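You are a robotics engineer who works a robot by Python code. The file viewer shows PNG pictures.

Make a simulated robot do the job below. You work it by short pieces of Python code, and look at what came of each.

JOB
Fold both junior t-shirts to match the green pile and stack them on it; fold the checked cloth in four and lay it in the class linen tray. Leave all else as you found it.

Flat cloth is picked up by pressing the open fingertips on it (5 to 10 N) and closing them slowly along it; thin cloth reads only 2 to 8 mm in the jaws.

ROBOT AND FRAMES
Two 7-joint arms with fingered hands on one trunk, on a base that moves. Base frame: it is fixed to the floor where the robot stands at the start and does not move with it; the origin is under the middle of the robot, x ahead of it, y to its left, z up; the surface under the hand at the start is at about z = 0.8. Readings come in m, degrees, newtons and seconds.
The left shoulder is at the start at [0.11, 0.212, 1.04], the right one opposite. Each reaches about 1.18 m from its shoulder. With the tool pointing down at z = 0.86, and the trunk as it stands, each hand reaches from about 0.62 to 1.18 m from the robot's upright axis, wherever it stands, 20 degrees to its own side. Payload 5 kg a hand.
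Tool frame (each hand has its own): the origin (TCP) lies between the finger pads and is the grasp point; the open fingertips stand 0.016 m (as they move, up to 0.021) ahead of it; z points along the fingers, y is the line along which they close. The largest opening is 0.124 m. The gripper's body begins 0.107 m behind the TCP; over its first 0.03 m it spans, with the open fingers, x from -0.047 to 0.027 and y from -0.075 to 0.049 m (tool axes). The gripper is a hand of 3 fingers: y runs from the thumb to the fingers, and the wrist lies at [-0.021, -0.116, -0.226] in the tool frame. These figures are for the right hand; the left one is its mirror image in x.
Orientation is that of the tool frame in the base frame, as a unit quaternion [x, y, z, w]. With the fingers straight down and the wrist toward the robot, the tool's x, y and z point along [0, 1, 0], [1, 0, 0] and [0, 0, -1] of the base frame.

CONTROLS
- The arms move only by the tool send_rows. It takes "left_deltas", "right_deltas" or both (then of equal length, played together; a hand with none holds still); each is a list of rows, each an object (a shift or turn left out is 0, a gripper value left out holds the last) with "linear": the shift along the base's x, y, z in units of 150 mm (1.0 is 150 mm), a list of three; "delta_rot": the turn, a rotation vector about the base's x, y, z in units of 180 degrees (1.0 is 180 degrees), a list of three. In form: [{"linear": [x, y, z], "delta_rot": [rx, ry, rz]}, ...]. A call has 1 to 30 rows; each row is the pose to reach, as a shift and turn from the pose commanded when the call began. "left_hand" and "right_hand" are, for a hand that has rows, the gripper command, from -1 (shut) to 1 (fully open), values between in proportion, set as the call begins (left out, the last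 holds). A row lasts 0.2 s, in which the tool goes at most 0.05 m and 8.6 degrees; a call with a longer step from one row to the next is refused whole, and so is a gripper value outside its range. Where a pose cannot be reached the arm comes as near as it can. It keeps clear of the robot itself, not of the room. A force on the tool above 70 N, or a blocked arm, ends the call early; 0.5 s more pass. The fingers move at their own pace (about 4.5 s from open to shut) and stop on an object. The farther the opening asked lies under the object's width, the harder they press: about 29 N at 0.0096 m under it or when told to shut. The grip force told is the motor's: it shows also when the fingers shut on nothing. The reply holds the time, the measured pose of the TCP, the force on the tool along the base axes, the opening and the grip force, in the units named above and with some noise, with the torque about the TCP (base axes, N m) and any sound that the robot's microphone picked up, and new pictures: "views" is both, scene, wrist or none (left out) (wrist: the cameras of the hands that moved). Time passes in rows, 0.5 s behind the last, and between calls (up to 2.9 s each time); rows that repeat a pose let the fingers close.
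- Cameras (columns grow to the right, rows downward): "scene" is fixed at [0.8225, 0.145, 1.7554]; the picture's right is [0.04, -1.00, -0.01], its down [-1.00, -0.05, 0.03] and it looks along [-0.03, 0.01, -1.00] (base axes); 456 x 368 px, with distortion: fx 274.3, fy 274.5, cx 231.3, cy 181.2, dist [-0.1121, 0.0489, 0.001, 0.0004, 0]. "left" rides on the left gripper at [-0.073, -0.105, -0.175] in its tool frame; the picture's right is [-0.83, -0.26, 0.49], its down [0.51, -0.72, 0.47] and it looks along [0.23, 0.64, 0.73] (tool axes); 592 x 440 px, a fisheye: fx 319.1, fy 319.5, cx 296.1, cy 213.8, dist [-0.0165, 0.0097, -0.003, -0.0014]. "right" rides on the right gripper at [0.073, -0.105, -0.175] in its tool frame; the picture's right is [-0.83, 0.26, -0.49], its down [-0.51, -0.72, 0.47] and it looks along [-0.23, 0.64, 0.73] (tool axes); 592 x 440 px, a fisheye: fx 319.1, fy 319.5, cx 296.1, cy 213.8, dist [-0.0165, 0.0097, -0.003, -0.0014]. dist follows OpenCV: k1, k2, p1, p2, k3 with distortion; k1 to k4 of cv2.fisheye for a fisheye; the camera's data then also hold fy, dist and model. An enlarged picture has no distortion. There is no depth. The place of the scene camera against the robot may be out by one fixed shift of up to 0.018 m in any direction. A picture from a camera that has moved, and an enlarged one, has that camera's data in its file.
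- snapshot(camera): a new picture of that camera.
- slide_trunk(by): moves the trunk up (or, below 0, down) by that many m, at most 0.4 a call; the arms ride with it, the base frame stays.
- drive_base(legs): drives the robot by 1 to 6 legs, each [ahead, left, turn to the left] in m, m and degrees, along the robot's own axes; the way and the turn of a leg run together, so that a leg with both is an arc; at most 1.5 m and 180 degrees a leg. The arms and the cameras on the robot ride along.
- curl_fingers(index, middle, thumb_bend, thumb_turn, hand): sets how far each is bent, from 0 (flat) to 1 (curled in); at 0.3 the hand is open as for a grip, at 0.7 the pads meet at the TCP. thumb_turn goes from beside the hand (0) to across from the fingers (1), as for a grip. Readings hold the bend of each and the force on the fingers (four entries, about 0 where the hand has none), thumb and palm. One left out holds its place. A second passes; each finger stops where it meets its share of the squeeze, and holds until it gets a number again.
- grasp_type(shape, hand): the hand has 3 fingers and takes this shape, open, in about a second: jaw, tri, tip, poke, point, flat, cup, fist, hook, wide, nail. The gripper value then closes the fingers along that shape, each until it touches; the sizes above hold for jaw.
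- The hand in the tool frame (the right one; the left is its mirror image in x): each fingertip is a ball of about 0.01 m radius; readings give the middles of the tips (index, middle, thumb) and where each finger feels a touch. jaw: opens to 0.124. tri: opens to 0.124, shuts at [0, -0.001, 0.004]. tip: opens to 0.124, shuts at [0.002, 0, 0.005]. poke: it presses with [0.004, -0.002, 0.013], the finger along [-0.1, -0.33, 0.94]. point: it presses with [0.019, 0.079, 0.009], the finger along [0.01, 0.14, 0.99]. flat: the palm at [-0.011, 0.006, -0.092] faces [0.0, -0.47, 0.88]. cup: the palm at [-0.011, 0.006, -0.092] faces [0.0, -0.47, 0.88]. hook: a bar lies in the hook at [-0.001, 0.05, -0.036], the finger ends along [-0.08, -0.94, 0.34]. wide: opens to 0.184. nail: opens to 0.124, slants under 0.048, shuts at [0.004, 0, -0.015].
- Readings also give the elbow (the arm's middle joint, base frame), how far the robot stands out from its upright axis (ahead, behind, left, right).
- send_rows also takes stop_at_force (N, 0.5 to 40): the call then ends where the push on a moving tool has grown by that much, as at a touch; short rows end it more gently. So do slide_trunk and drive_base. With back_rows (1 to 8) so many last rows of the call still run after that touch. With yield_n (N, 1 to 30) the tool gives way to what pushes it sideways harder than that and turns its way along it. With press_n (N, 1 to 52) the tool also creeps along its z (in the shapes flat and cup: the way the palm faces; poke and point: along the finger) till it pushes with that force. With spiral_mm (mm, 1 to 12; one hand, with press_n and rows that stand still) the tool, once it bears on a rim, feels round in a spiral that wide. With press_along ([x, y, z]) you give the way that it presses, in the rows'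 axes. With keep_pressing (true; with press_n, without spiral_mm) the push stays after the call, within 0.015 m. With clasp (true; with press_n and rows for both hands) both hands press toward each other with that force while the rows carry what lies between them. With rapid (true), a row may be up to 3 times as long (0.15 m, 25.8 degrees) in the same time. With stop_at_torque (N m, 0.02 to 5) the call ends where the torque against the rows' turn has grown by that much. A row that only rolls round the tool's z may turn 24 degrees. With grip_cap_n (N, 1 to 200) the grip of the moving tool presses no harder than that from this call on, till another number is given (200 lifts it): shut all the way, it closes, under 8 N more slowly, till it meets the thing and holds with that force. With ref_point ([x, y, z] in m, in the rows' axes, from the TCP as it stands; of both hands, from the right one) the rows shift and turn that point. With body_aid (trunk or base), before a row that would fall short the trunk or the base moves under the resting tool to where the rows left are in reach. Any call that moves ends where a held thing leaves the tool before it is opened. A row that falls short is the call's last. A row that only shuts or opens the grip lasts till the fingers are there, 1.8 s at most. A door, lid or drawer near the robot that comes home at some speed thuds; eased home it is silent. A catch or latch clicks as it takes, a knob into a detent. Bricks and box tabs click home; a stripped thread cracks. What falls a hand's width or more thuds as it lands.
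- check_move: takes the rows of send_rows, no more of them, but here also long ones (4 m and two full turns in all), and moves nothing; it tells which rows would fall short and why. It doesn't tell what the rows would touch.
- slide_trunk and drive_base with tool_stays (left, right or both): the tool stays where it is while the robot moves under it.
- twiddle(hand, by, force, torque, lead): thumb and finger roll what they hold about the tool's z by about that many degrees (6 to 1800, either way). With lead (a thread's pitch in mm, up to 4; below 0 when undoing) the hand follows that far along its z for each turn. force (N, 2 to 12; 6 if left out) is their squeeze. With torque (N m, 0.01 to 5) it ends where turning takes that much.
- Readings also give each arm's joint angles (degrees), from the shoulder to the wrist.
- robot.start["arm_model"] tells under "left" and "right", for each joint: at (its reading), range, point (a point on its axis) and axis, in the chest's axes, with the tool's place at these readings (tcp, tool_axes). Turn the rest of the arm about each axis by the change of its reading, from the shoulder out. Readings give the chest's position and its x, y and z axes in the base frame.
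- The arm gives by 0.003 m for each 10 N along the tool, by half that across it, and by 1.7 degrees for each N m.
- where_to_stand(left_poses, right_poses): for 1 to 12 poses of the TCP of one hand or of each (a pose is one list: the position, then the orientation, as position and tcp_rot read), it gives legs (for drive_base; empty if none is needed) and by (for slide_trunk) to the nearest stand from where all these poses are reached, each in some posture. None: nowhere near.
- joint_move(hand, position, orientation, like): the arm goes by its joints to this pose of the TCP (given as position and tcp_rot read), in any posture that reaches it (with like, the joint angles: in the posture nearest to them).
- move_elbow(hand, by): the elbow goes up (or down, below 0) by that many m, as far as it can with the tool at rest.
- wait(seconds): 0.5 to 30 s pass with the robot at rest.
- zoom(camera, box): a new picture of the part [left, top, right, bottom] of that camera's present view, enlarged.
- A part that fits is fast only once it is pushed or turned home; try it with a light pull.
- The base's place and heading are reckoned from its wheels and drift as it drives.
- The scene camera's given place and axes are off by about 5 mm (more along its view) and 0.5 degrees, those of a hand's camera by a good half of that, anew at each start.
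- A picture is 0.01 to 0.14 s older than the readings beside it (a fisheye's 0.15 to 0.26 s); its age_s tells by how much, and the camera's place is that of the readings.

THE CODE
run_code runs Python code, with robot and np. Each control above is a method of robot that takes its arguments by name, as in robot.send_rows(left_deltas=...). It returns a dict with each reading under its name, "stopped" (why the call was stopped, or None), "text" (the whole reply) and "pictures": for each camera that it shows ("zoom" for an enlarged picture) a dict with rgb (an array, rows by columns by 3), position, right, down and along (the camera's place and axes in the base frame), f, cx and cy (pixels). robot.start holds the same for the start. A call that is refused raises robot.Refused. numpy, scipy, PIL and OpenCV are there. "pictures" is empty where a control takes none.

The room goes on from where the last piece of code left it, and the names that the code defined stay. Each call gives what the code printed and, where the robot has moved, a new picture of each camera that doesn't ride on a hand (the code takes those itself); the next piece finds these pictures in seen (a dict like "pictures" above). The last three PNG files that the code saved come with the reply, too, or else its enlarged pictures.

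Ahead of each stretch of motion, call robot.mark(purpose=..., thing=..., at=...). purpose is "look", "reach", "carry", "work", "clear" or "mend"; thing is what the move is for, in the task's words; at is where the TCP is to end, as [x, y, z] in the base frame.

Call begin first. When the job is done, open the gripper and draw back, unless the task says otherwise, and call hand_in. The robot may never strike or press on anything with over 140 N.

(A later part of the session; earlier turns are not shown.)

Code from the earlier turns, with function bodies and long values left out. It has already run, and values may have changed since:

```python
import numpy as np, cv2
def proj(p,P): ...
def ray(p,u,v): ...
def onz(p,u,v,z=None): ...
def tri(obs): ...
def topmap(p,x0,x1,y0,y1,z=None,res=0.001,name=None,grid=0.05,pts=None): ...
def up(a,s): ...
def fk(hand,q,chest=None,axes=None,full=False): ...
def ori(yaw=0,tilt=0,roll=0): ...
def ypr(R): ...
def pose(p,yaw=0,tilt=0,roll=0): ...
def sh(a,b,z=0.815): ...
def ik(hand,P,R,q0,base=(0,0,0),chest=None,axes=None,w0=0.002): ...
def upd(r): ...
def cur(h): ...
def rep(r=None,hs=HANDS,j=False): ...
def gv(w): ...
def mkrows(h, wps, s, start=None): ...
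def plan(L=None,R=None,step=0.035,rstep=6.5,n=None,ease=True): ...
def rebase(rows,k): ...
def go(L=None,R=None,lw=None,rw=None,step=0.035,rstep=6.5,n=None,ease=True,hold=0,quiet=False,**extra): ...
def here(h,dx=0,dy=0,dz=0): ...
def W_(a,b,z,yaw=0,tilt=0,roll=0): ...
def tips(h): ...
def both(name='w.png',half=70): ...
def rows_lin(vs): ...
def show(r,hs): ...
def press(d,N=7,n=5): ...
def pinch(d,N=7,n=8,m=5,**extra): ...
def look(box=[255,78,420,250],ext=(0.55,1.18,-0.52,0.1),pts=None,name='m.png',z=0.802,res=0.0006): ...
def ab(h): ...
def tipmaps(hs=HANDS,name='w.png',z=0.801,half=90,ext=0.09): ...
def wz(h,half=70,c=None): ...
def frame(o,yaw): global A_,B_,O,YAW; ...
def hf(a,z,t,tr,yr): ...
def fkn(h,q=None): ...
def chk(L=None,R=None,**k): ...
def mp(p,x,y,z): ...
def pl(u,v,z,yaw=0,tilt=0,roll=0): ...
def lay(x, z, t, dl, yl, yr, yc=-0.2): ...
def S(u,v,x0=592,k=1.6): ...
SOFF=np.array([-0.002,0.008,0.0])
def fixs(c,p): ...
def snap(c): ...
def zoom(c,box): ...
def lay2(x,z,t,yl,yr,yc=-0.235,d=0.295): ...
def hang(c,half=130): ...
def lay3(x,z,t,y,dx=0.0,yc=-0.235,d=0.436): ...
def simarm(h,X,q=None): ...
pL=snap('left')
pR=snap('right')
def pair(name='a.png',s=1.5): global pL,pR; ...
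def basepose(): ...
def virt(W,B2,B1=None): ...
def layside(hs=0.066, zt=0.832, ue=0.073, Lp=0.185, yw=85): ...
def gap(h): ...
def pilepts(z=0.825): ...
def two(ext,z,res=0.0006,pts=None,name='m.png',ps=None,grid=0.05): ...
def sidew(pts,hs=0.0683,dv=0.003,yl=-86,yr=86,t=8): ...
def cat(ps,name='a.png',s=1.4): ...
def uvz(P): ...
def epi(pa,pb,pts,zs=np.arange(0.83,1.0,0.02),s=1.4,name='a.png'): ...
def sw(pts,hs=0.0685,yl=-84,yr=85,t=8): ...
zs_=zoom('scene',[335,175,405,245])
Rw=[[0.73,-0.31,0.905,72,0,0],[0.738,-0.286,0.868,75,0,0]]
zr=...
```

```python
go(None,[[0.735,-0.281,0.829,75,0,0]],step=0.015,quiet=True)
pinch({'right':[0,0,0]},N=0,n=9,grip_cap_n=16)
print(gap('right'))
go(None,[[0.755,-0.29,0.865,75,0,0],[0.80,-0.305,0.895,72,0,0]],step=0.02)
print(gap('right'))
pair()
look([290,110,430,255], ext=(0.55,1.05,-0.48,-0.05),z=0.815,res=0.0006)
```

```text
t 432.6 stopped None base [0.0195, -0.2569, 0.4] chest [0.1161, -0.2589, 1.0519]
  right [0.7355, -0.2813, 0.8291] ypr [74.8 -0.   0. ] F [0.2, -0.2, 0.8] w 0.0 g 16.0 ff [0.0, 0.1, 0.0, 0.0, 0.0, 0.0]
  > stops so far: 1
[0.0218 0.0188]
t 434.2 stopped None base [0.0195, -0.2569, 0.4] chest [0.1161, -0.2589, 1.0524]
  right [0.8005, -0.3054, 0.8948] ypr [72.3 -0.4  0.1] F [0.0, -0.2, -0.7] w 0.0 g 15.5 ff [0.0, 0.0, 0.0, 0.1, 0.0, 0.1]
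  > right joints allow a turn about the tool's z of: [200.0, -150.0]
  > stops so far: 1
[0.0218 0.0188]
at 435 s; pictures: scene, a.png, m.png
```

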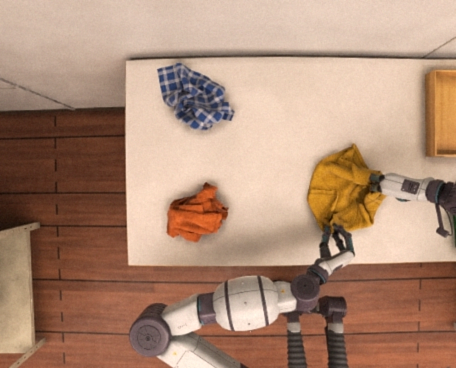

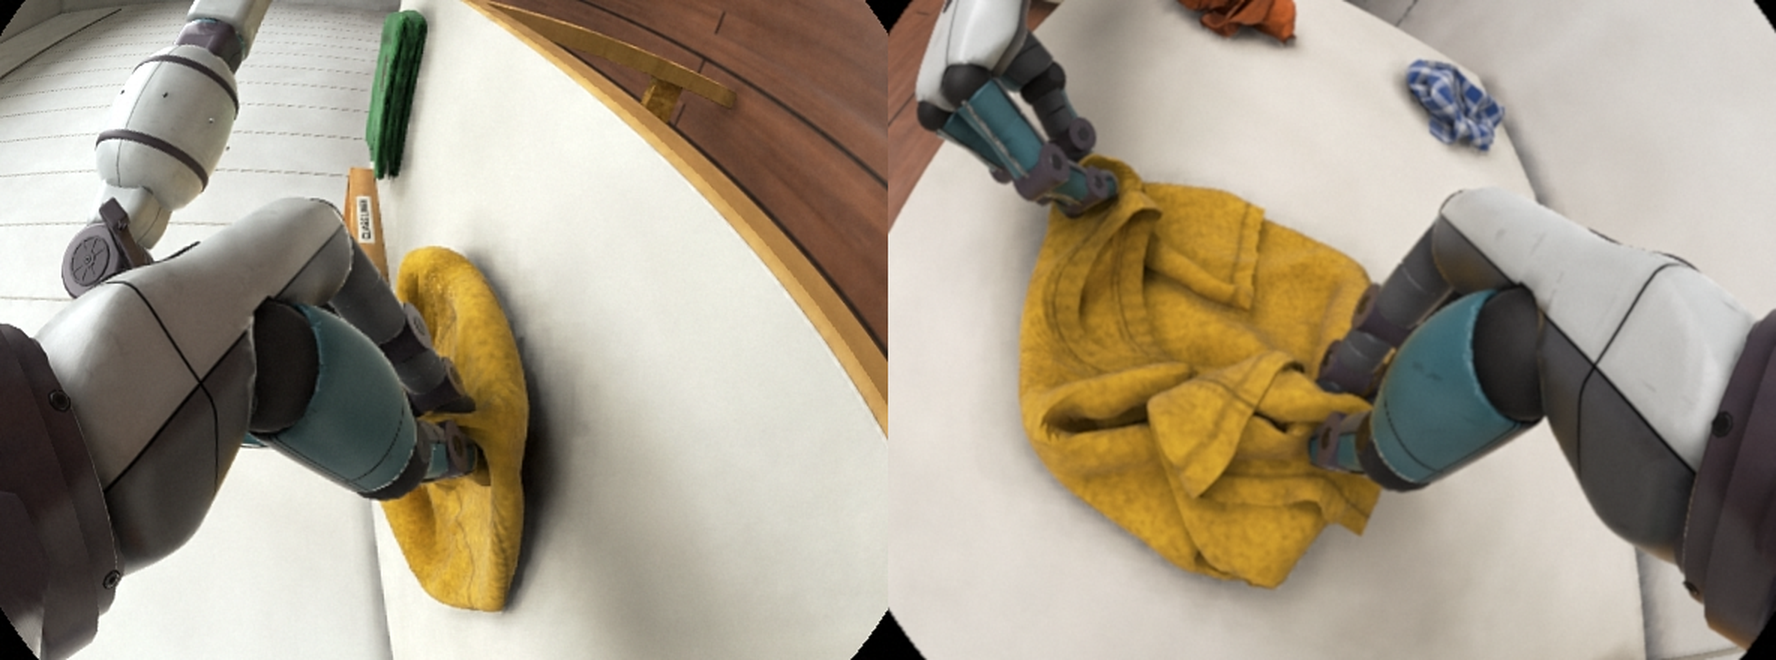

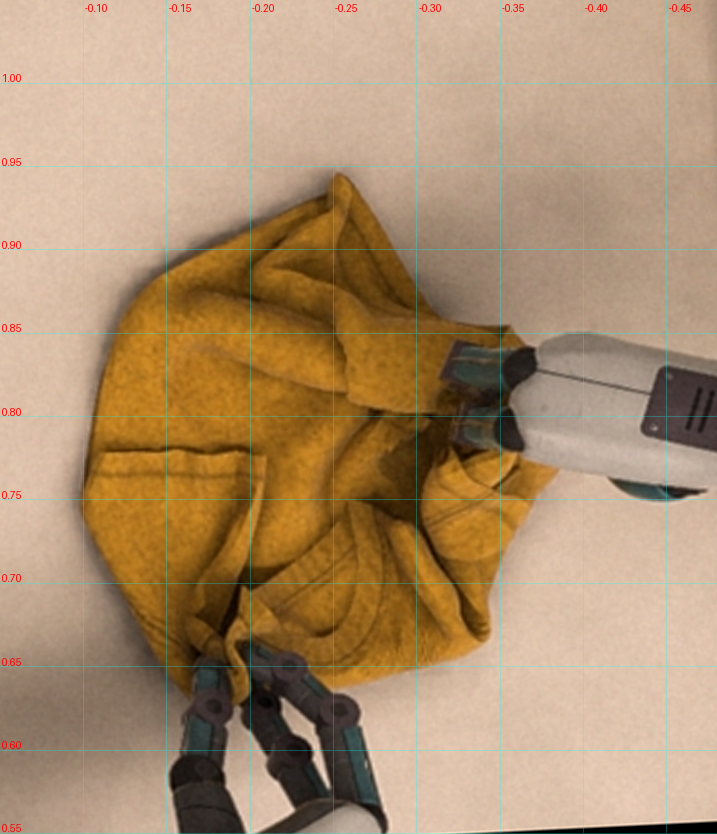

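```python
Rw=[[0.89,-0.35,0.96,68,0,-5],[0.97,-0.39,0.93,62,0,-8],[1.025,-0.41,0.86,58,0,-10]]
if chk(None,Rw):
    go(None,Rw[:2],step=0.028,quiet=True)
    go(None,Rw[2:],step=0.02,stop_at_force=3)
    rep(hs=['left']);print(gap('left'),gap('right'))
    pair()
    look([270,95,440,260], ext=(0.52,1.12,-0.52,0.0),z=0.81,res=0.0006)
```

```text
right lowest elbow [ 0.556 -0.695  1.024] last [ 0.556 -0.695  1.024] q [125.  32. -77.  64.  92. -62. -32.] lowest wrist 1.086 err 0.000
11 rows: every row is in reach
t 440.0 stopped stopped in row 4 (right hand): the force on the tool changed by as much as was asked; the commanded pose now lies on the row's line, as far along as the tool got base [0.0195, -0.2569, 0.4] chest [0.1159, -0.259, 1.0526]
  right [0.9949, -0.398, 0.8963] ypr [59.9  0.4 -9. ] F [-4.4, 2.9, -1.1] w 0.0 g 16.1 ff [0.0, 0.0, 0.1, 0.0, 0.0, 0.0]
  > right joints allow a turn about the tool's z of: [190.0, -60.0]
  > stops so far: 1
  > stopped in row 4 (right hand): the force on the tool changed by as much as was asked; the commanded pose now lies on the row's line, as far along as the tool got
t 440.0 stopped stopped in row 4 (right hand): the force on the tool changed by as much as was asked; the commanded pose now lies on the row's line, as far along as the tool got base [0.0195, -0.2569, 0.4] chest [0.1159, -0.259, 1.0526]
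  left [0.6474, -0.1819, 0.8506] ypr [-82.1   8.2  45.4] F [4.8, -2.8, 0.1] w 0.0 g 15.5 ff [0.0, 0.0, 0.0, 0.1, 0.0, 0.1]
[0.0195 0.0183] [0.0199 0.0165]
at 440 s; pictures: scene, a.png, m.png
```

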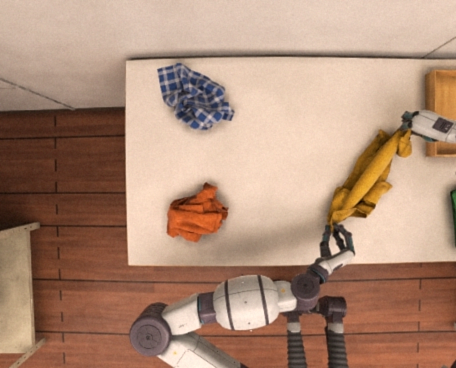

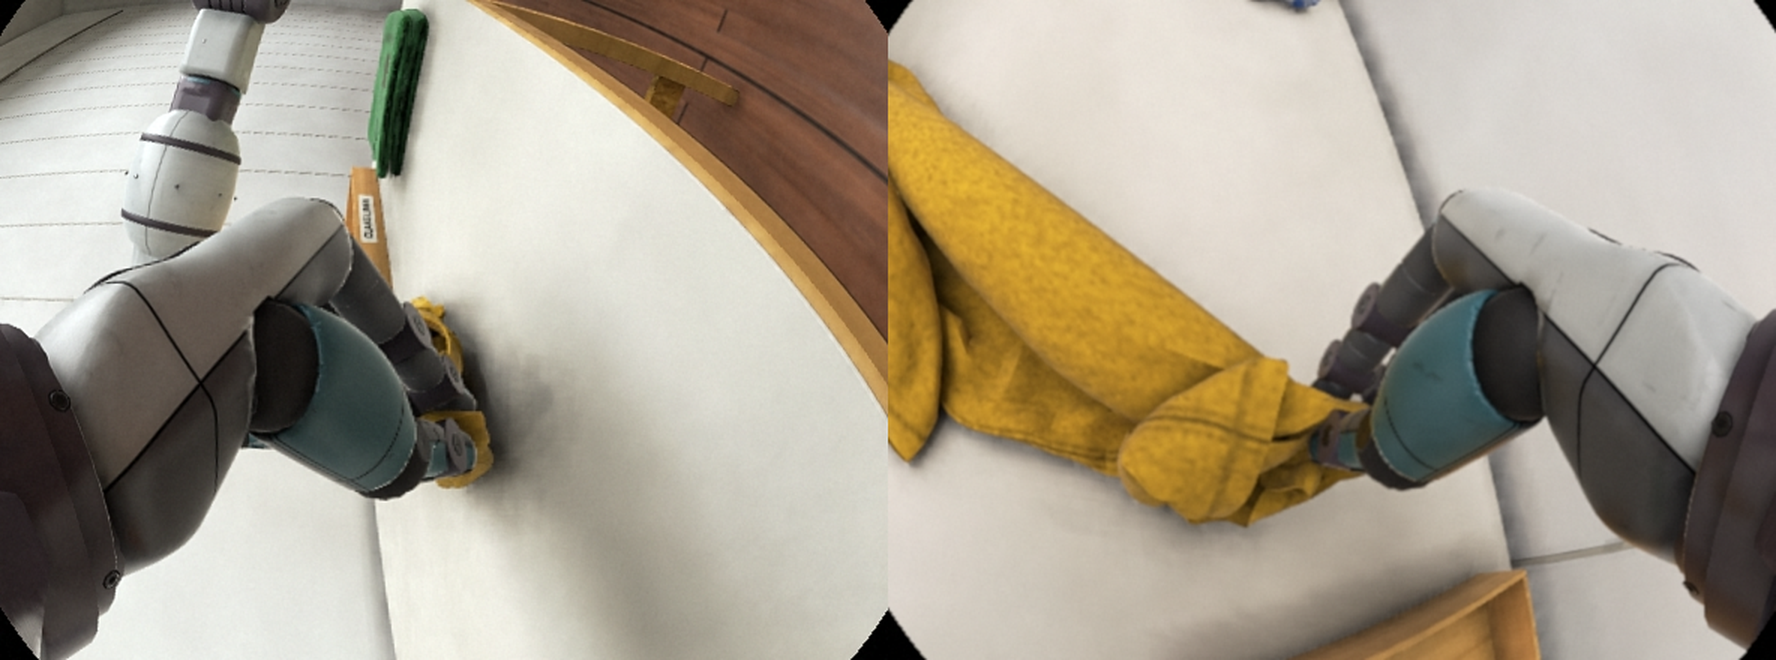

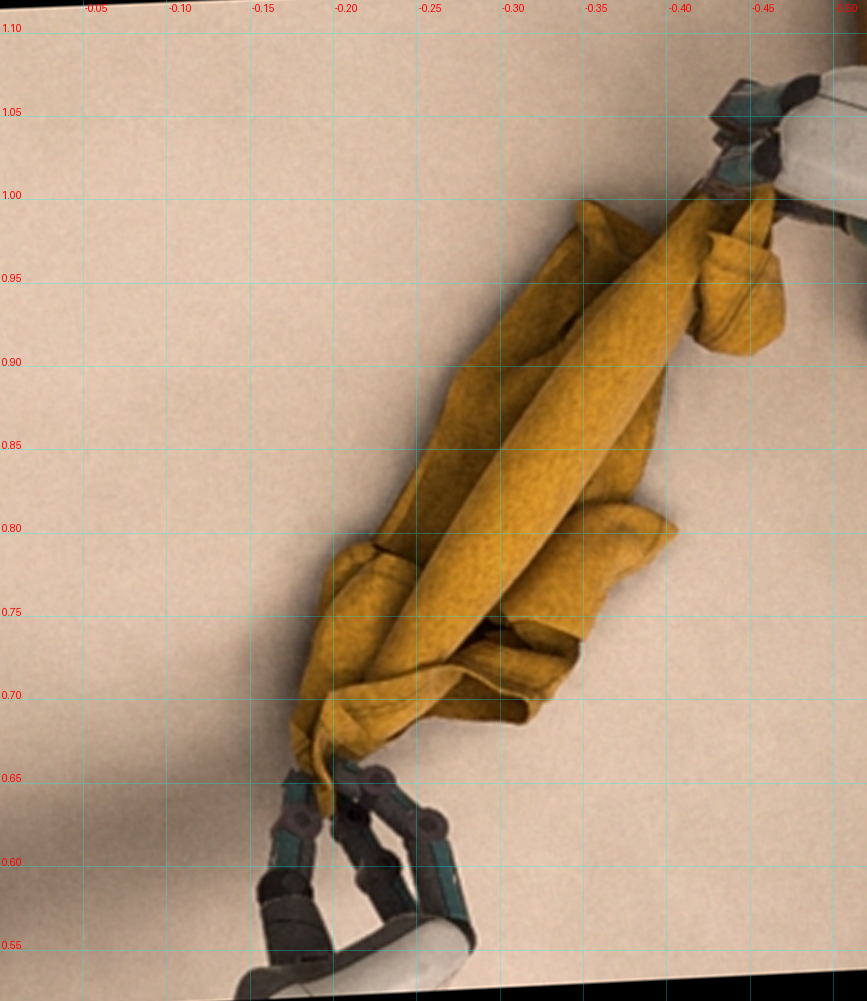

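```python
Rw=[[0.985,-0.395,0.845,60,0,-8]]
Rw2=[[0.985,-0.40,0.90,60,0,-6],[0.86,-0.43,0.92,60,0,0]]
if chk(None,Rw+Rw2):
    go(None,Rw,step=0.025,quiet=True)
    go(None,[here('right',0,0,0.02)],rw=0.04,n=6,quiet=True)
    go(None,Rw2)
    pair()
    look([290,110,430,255], ext=(0.58,1.05,-0.48,-0.10),z=0.815,res=0.0005)
```

```text
right lowest elbow [ 0.543 -0.717  1.012] last [ 0.48  -0.801  1.035] q [126.  48. -73.  90. 100. -69. -18.] lowest wrist 1.073 err 0.000
9 rows: every row is in reach
t 444.9 stopped None base [0.0196, -0.2569, 0.4] chest [0.1165, -0.2586, 1.0525]
  right [0.8604, -0.4297, 0.9191] ypr [59.9  0.1 -0.2] F [-0.5, 0.2, -0.4] w 0.0406 g 0.1 ff [0.1, 0.1, 0.1, 0.0, 0.0, 0.0]
  > right joints allow a turn about the tool's z of: [200.0, -140.0]
  > stops so far: 1
at 445 s; pictures: scene, a.png, m.png
```

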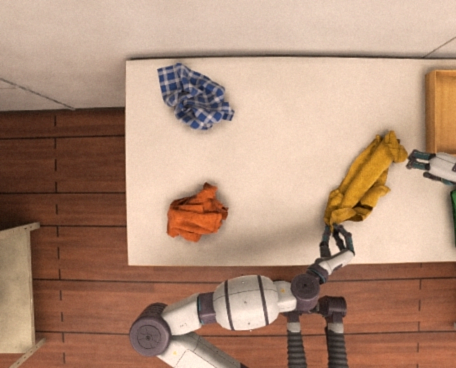

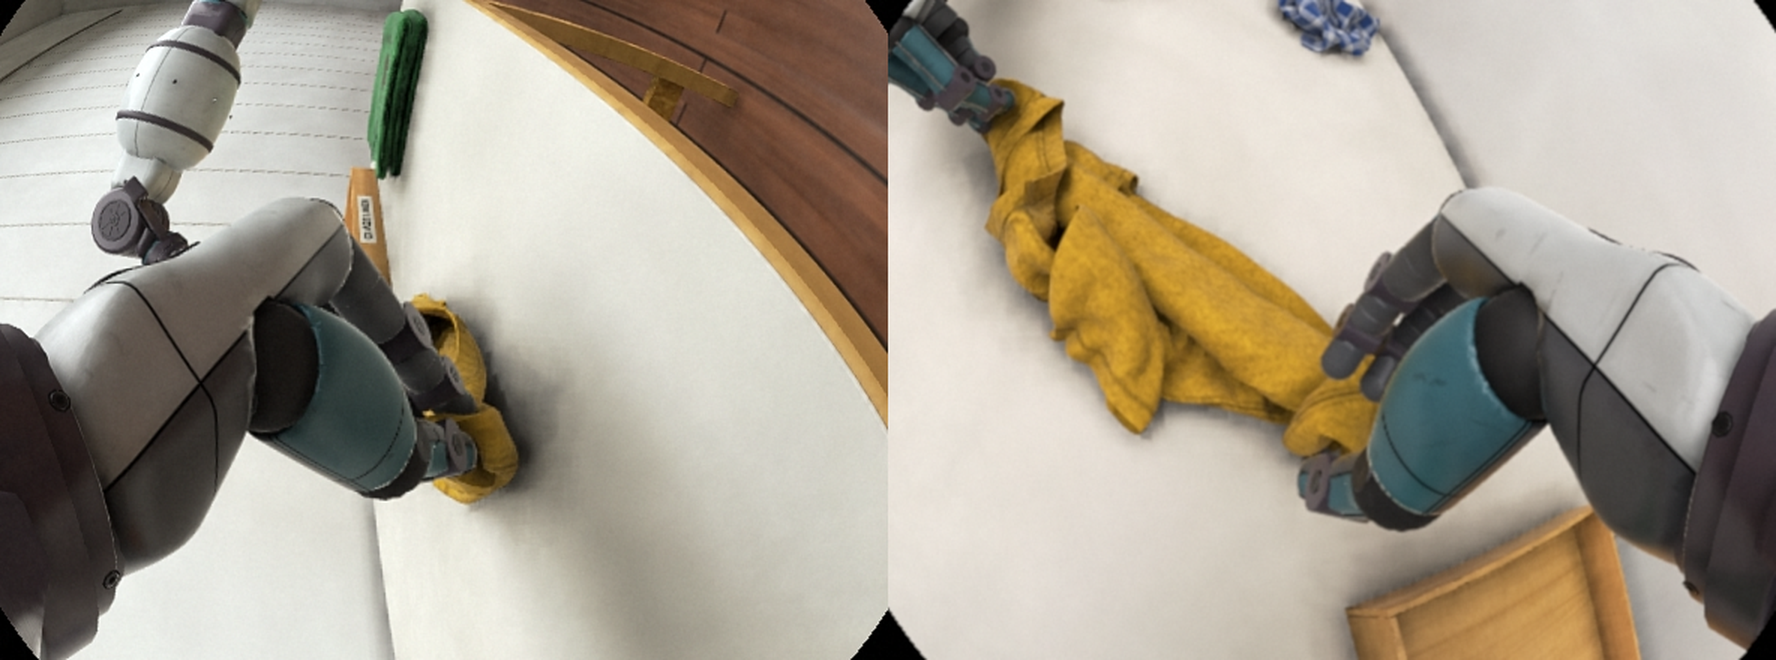

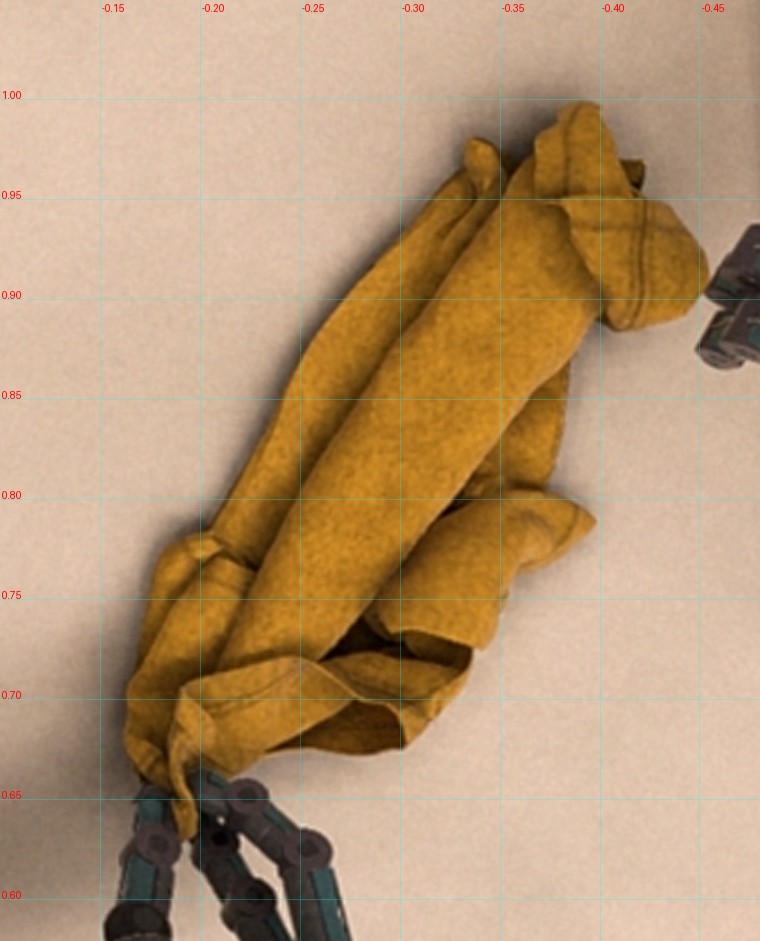

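```python
zr=zoom('right',[50,100,230,310]);zs_=zoom('scene',[325,165,400,235])
cat([zr,zs_],'a.png',1.5)
```

```text
at 445 s; pictures: a.png
```

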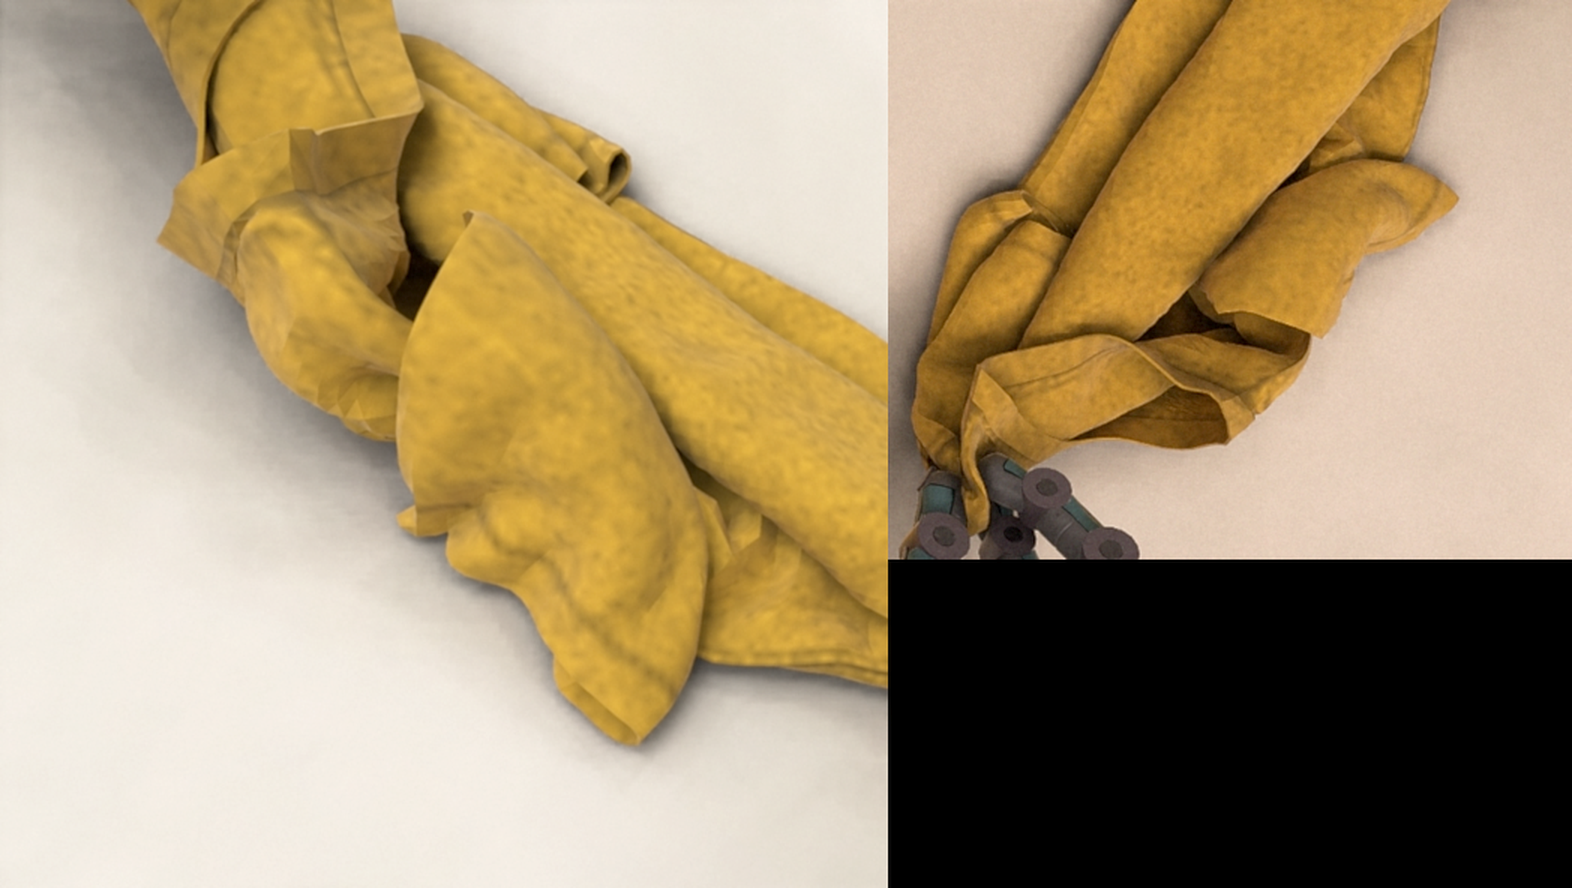

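```python
two((0.68,0.84,-0.43,-0.27),0.808,res=0.00025,ps=[zr,zs_],grid=0.02)
print(tri([(zr,637/1.5,742/1.5),(zs_,(1459-888)/1.5,201/1.5)]))
print(tri([(zr,470/1.5,213/1.5),(zs_,(1192-888)/1.5,292/1.5)]))
print(tri([(zr,415/1.5,505/1.5),(zs_,(1326-888)/1.5,336/1.5)]))
```

```text
(array([ 0.78990848, -0.4036776 ,  0.80727045]), [array([-4.6, -0.6]), array([ 0.9, -2.4])])
(array([ 0.74385963, -0.26780666,  0.84839735]), [array([4.4, 1.1]), array([-0.2,  2.4])])
(array([ 0.73126792, -0.34191984,  0.81864077]), [array([-15.7,  -2.1]), array([ 0.8, -7.6])])
at 445 s; pictures: m.png
```

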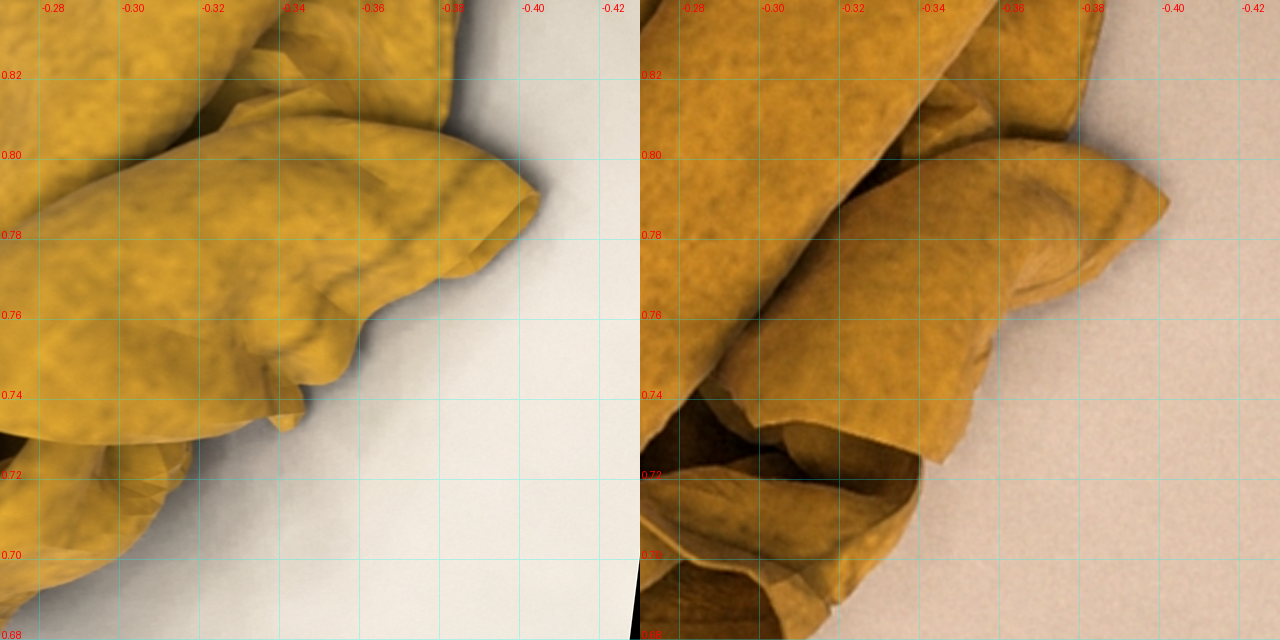

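```python
Rw=[[0.765,-0.36,0.885,68,8,0],[0.752,-0.345,0.85,68,10,0],[0.752,-0.345,0.8185,68,10,0]]
if chk(None,Rw):
    go(None,Rw,rw=0.036,step=0.025)
    print(tips('right'))
    tipmaps(hs=['right'],z=0.808)
```

```text
right lowest elbow [ 0.436 -0.836  0.971] last [ 0.436 -0.836  0.971] q [114.  54. -74. 111.  95. -51. -16.] lowest wrist 1.021 err 0.000
7 rows: every row is in reach
t 448.2 stopped None base [0.0195, -0.2569, 0.4] chest [0.1163, -0.2591, 1.0514]
  right [0.7519, -0.3449, 0.8198] ypr [68.3  9.8  0.6] F [0.1, -0.5, 0.3] w 0.0364 g 0.1 ff [0.0, 0.0, 0.0, 0.0, 0.0, 0.0]
  > right joints allow a turn about the tool's z of: [170.0, -170.0]
  > stops so far: 1
[[ 0.75430469 -0.31561649  0.81998287]
 [ 0.775857   -0.32529933  0.82037094]
 [ 0.74158124 -0.37111799  0.8113697 ]]
at 448 s; pictures: scene, w.png
```

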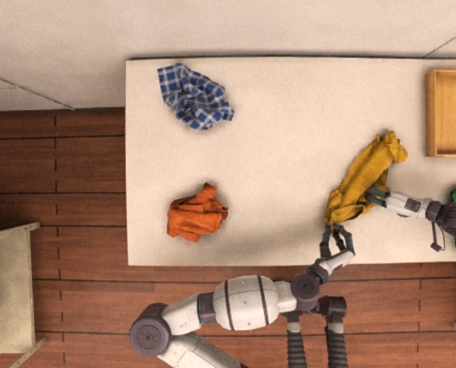

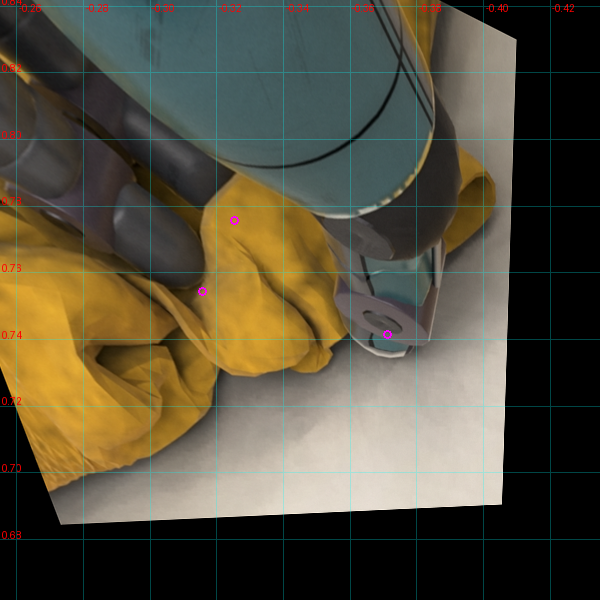

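```python
pinch({'right':[0.001,0.003,0]},N=0,n=8,grip_cap_n=16);print(gap('right'))
Lw=[[0.68,-0.165,0.92,-80,5,35],[0.78,-0.13,1.10,-75,0,32],[0.86,-0.11,1.30,-70,0,32]]
Rw=[[0.745,-0.36,0.90,68,5,-5],[0.79,-0.375,1.10,68,0,-15],[0.86,-0.375,1.28,68,0,-20]]
if chk(Lw,Rw):
    go(Lw,Rw)
    print(gap('left'),gap('right'))
    pair()
```

```text
t 451.7 stopped None base [0.0195, -0.2569, 0.4] chest [0.1161, -0.2592, 1.0514]
  right [0.7532, -0.3418, 0.8197] ypr [68.3  9.7  0.6] F [-0.4, -0.6, 1.0] w 0.0 g 16.2 ff [0.1, 0.0, 0.0, 0.0, 0.0, 0.0]
  > stops so far: 1
[0.0184 0.0179]
left lowest elbow [0.37  0.368 1.023] last [0.471 0.221 1.246] q [159.  38. -77.  80.  99. -78. -33.] lowest wrist 1.025 err 0.000
right lowest elbow [ 0.44  -0.834  0.977] last [ 0.515 -0.698  1.219] q [152.  32. -67.  73.  98. -87. -27.] lowest wrist 1.034 err 0.000
18 rows: every row is in reach
t 455.7 stopped None base [0.0195, -0.2569, 0.4] chest [0.1158, -0.2592, 1.0525]
  left [0.8599, -0.1103, 1.2996] ypr [-70.3   0.   32.2] F [0.6, -0.7, -0.4] w 0.0 g 16.1 ff [0.0, 0.0, 0.0, 0.0, 0.0, 0.1]
  right [0.8593, -0.3746, 1.28] ypr [ 68.2   0.1 -20. ] F [-0.2, 0.7, -0.5] w 0.0 g 15.8 ff [0.0, 0.0, 0.0, 0.1, 0.1, 0.0]
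  > left joints allow a turn about the tool's z of: [80.0, -130.0]
  > right joints allow a turn about the tool's z of: [130.0, -60.0]
  > stops so far: 1
[0.0182 0.0185] [0.0184 0.0179]
at 457 s; pictures: scene, a.png
```

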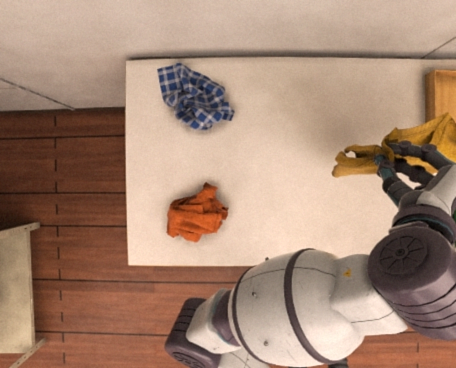

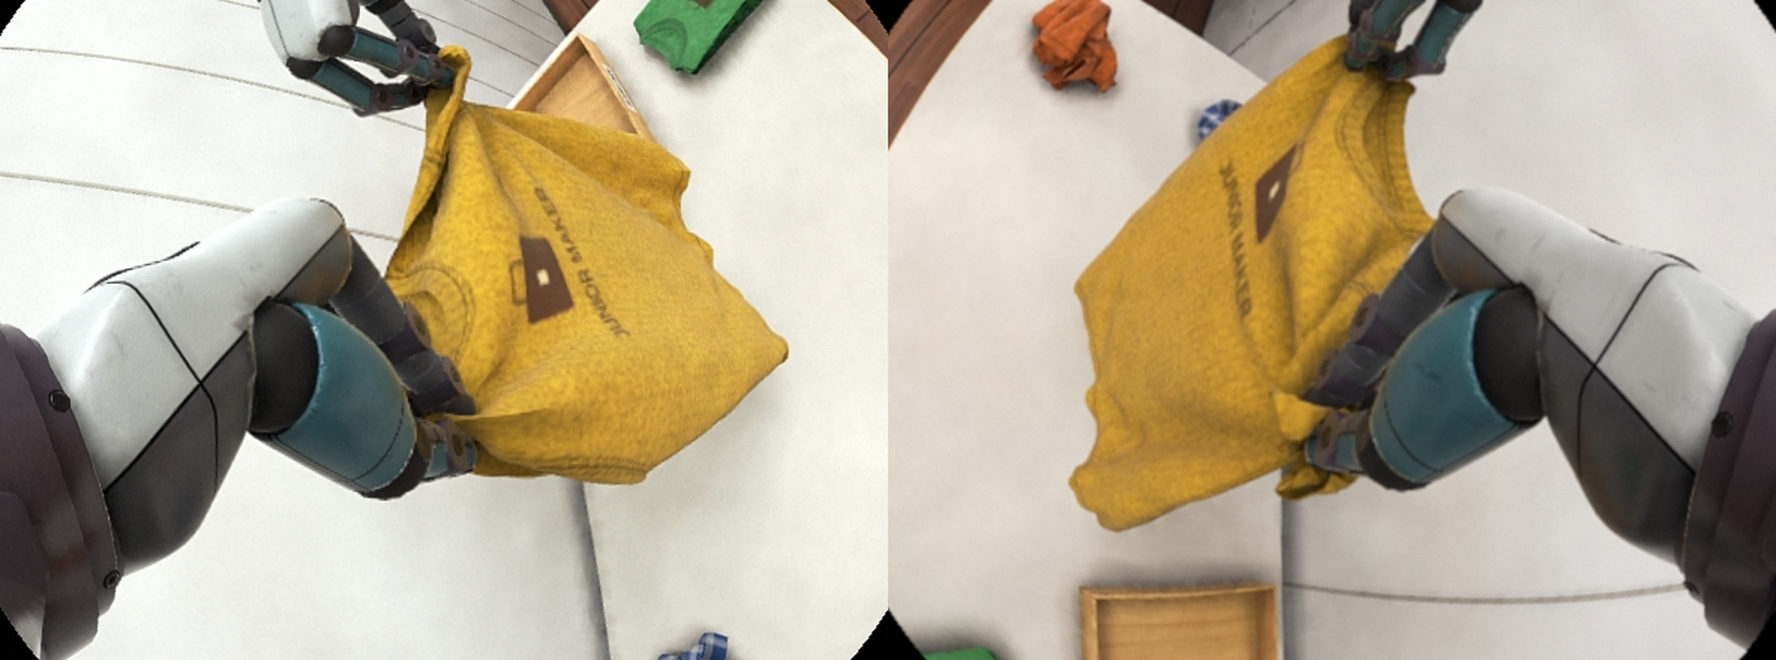

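```python
def T2(a,b,s=1.5): 
    P,e=tri([(pL,a[0]/s,a[1]/s),(pR,(b[0]-888)/s,b[1]/s)]);return P.round(3),np.round(np.abs(np.array(e)).max(),1)
print('hemL',T2((787,352),(1075,287)))
print('hemR',T2((688,175),(1072,480)))
print('box',T2((543,276),(1274,188)))
print('J',T2((622,333),(1228,168)),'R',T2((540,190),(1248,312)))
cat([zoom('scene',[310,90,456,210])],'m.png',1.6)
```

```text
hemL (array([ 0.832, -0.169,  0.872]), np.float64(0.9))
hemR (array([ 0.854, -0.4  ,  0.929]), np.float64(2.6))
box (array([ 0.863, -0.203,  1.215]), np.float64(1.3))
J (array([ 0.849, -0.163,  1.169]), np.float64(2.2)) R (array([ 0.872, -0.288,  1.188]), np.float64(2.0))
at 458 s; pictures: m.png
```

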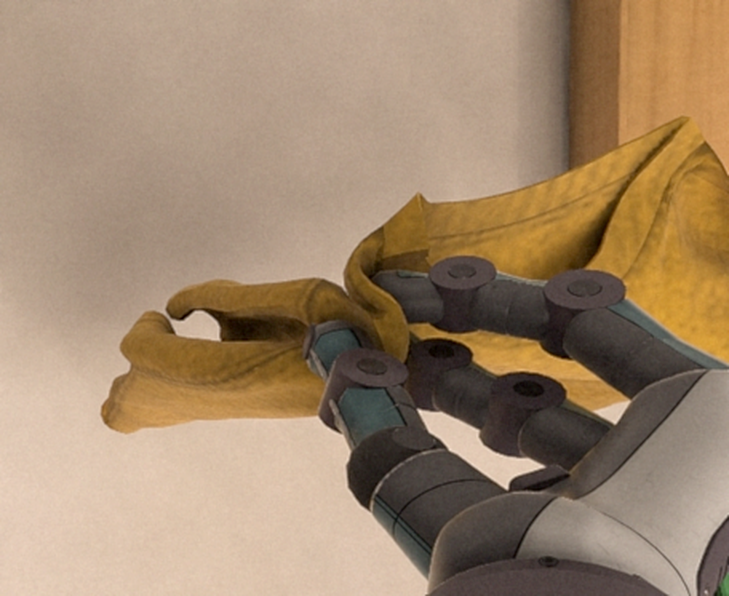

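```python
Lw=[[1.08,-0.16,1.29,-70,0,32]];Rw=[[1.08,-0.435,1.228,62,0,-22]]
if chk(Lw,Rw):
    go(Lw,Rw,quiet=True)
    sk=rows_lin([[-0.04,0,0.03],[0,0,-0.01],[-0.04,0,0.03],[0,0,0],[0,0,0]])
    r=upd(robot.send_rows(left_deltas=sk,right_deltas=sk,rapid=True));show(r,['left','right'])
    print(gap('left'),gap('right'))
    pair()
```

```text
left lowest elbow [0.494 0.206 1.224] last [ 0.55  -0.069  1.273] q [155.   3. -70.  12.  94. -77. -68.] lowest wrist 1.488 err 0.009
right lowest elbow [ 0.532 -0.67   1.215] last [ 0.564 -0.491  1.248] q [153.   5. -70.   5.  93. -81. -65.] lowest wrist 1.442 err 0.007
9 rows: left hand would fall short: row 9 (row 9: the arm is stretched; short by 0.012 m and 0.0 degrees; the last pose is in reach with the trunk moved by 0.05 m; with body_aid the robot looks for a place from which the rows are in reach)
right hand would fall short: row 9 (row 9: the arm is stretched; short by 0.009 m and 0.0 degrees; the last pose is in reach with the trunk moved by 0.05 m; with body_aid the robot looks for a place from which the rows are in reach)
left fingertips at the last pose, as now bent (base frame): [[1.078, -0.166, 1.281], [1.097, -0.158, 1.294], [1.078, -0.145, 1.286]]
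right fingertips at the last pose, as now bent (base frame): [[1.077, -0.428, 1.219], [1.097, -0.44, 1.229], [1.076, -0.449, 1.223]]
at 458 s; pictures: scene
```

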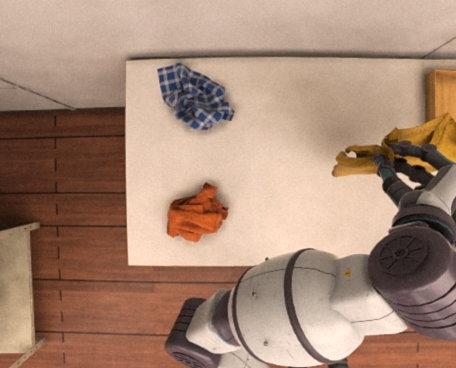

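```python
Lw=[[1.09,-0.16,1.275,-68,8,44]];Rw=[[1.09,-0.437,1.213,60,12,-34]]
if chk(Lw,Rw):
    go(Lw,Rw)
    print(gap('left'),gap('right'))
    pair()
```

```text
left lowest elbow [0.561 0.082 1.208] last [0.565 0.068 1.208] q [148.  18. -69.  44.  89. -63. -59.] lowest wrist 1.439 err 0.000
right lowest elbow [ 0.562 -0.641  1.168] last [ 0.562 -0.641  1.168] q [143.  25. -66.  47.  90. -65. -53.] lowest wrist 1.388 err 0.000
9 rows: every row is in reach
t 460.4 stopped None base [0.0195, -0.2569, 0.4] chest [0.1164, -0.259, 1.0517]
  left [1.09, -0.1596, 1.275] ypr [-67.7   7.9  43.6] F [0.5, -1.0, -0.9] w 0.0 g 15.9 ff [0.1, 0.1, 0.0, 0.0, 0.1, 0.1]
  right [1.091, -0.4381, 1.2127] ypr [ 59.9  12.2 -34.1] F [-0.5, 1.3, -0.4] w 0.0 g 16.2 ff [0.1, 0.0, 0.0, 0.0, 0.1, 0.0]
  > left joints allow a turn about the tool's z of: [20.0, -160.0]
  > right joints allow a turn about the tool's z of: [160.0, -20.0]
  > stops so far: 1
[0.0182 0.0185] [0.0184 0.0179]
at 462 s; pictures: scene, a.png
```

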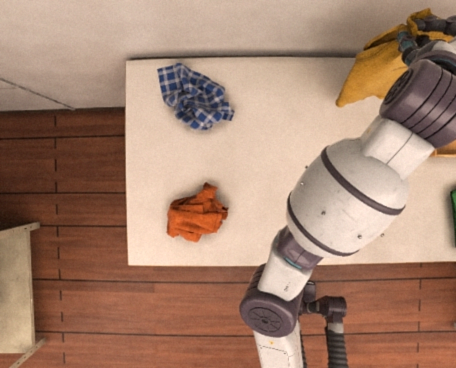

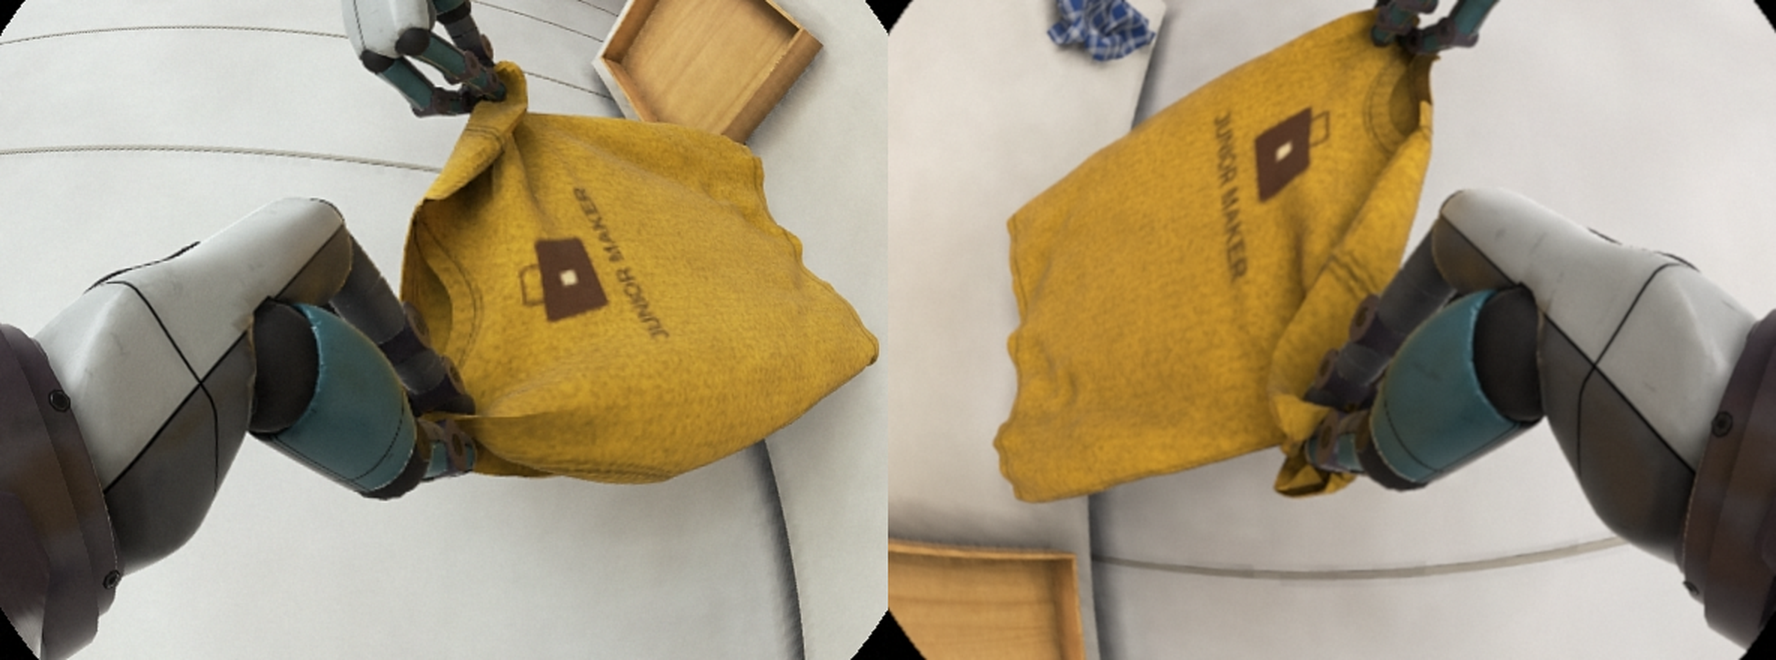

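```python
Lw=[[1.06,-0.16,1.235,-68,8,44],[1.0,-0.16,1.185,-68,6,42],[0.90,-0.16,1.10,-70,4,40],[0.78,-0.16,1.0,-72,2,38],[0.67,-0.16,0.91,-72,0,35],[0.61,-0.16,0.865,-72,0,32]]
Rw=[[1.065,-0.437,1.173,60,12,-32],[1.015,-0.437,1.125,60,10,-28],[0.93,-0.437,1.045,62,6,-20],[0.825,-0.437,0.955,64,3,-12],[0.725,-0.437,0.885,66,0,-5],[0.672,-0.437,0.855,66,0,0]]
if chk(Lw,Rw,step=0.028):
    go(Lw,Rw,step=0.028)
    print(gap('left'),gap('right'))
    pair()
    look([270,85,450,270], ext=(0.5,1.14,-0.55,0.02),z=0.805,res=0.0006)
```

```text
left lowest elbow [0.396 0.353 1.03 ] last [0.396 0.353 1.03 ] q [125.  61. -81. 144.  57. -64.   9.] lowest wrist 1.068 err 0.007
right lowest elbow [ 0.366 -0.889  1.011] last [ 0.366 -0.889  1.011] q [119.  65. -73. 121.  98. -63. -12.] lowest wrist 1.081 err 0.000
28 rows: left hand would fall short: row 28 (row 28: joint 4 at its end (1 is at the shoulder); short by 0.008 m and 0.0 degrees; the last pose is in reach with the trunk moved by 0.05 m; with body_aid the robot looks for a place from which the rows are in reach)
left fingertips at the last pose, as now bent (base frame): [[0.608, -0.166, 0.856], [0.627, -0.159, 0.869], [0.609, -0.145, 0.861]]
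right fingertips at the last pose, as now bent (base frame): [[0.664, -0.428, 0.849], [0.688, -0.439, 0.85], [0.666, -0.449, 0.85]]
at 463 s; pictures: scene
```

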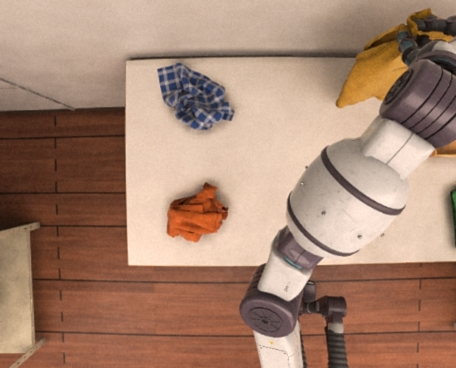

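```python
Lw[-1]=[0.61,-0.16,0.865,-78,0,27];Lw[-2]=[0.67,-0.16,0.91,-76,0,33]
if chk(Lw,Rw,step=0.028):
    go(Lw,Rw,step=0.028)
    print(gap('left'),gap('right'))
    pair()
    look([270,85,450,270], ext=(0.5,1.14,-0.55,0.02),z=0.805,res=0.0006)
```

```text
left lowest elbow [0.385 0.36  1.032] last [0.385 0.36  1.032] q [126.  62. -81. 141.  68. -58.  -2.] lowest wrist 1.076 err 0.000
right lowest elbow [ 0.366 -0.889  1.011] last [ 0.366 -0.889  1.011] q [119.  65. -73. 121.  98. -63. -12.] lowest wrist 1.081 err 0.000
28 rows: every row is in reach
t 469.3 stopped None base [0.0195, -0.2569, 0.4] chest [0.1158, -0.2589, 1.0537]
  left [0.6099, -0.1602, 0.8648] ypr [-77.8   0.1  27.1] F [0.8, -0.5, -0.3] w 0.0 g 15.7 ff [0.1, 0.0, 0.0, 0.0, 0.0, 0.0]
  right [0.6713, -0.4366, 0.8552] ypr [65.9 -0.   0.2] F [-0.1, 0.3, -0.3] w 0.0 g 16.5 ff [0.0, 0.0, 0.0, 0.0, 0.0, 0.0]
  > left joints allow a turn about the tool's z of: [210.0, -10.0]
  > right joints allow a turn about the tool's z of: [160.0, -170.0]
  > stops so far: 1
[0.0182 0.0185] [0.0184 0.0179]
at 471 s; pictures: scene, a.png, m.png
```

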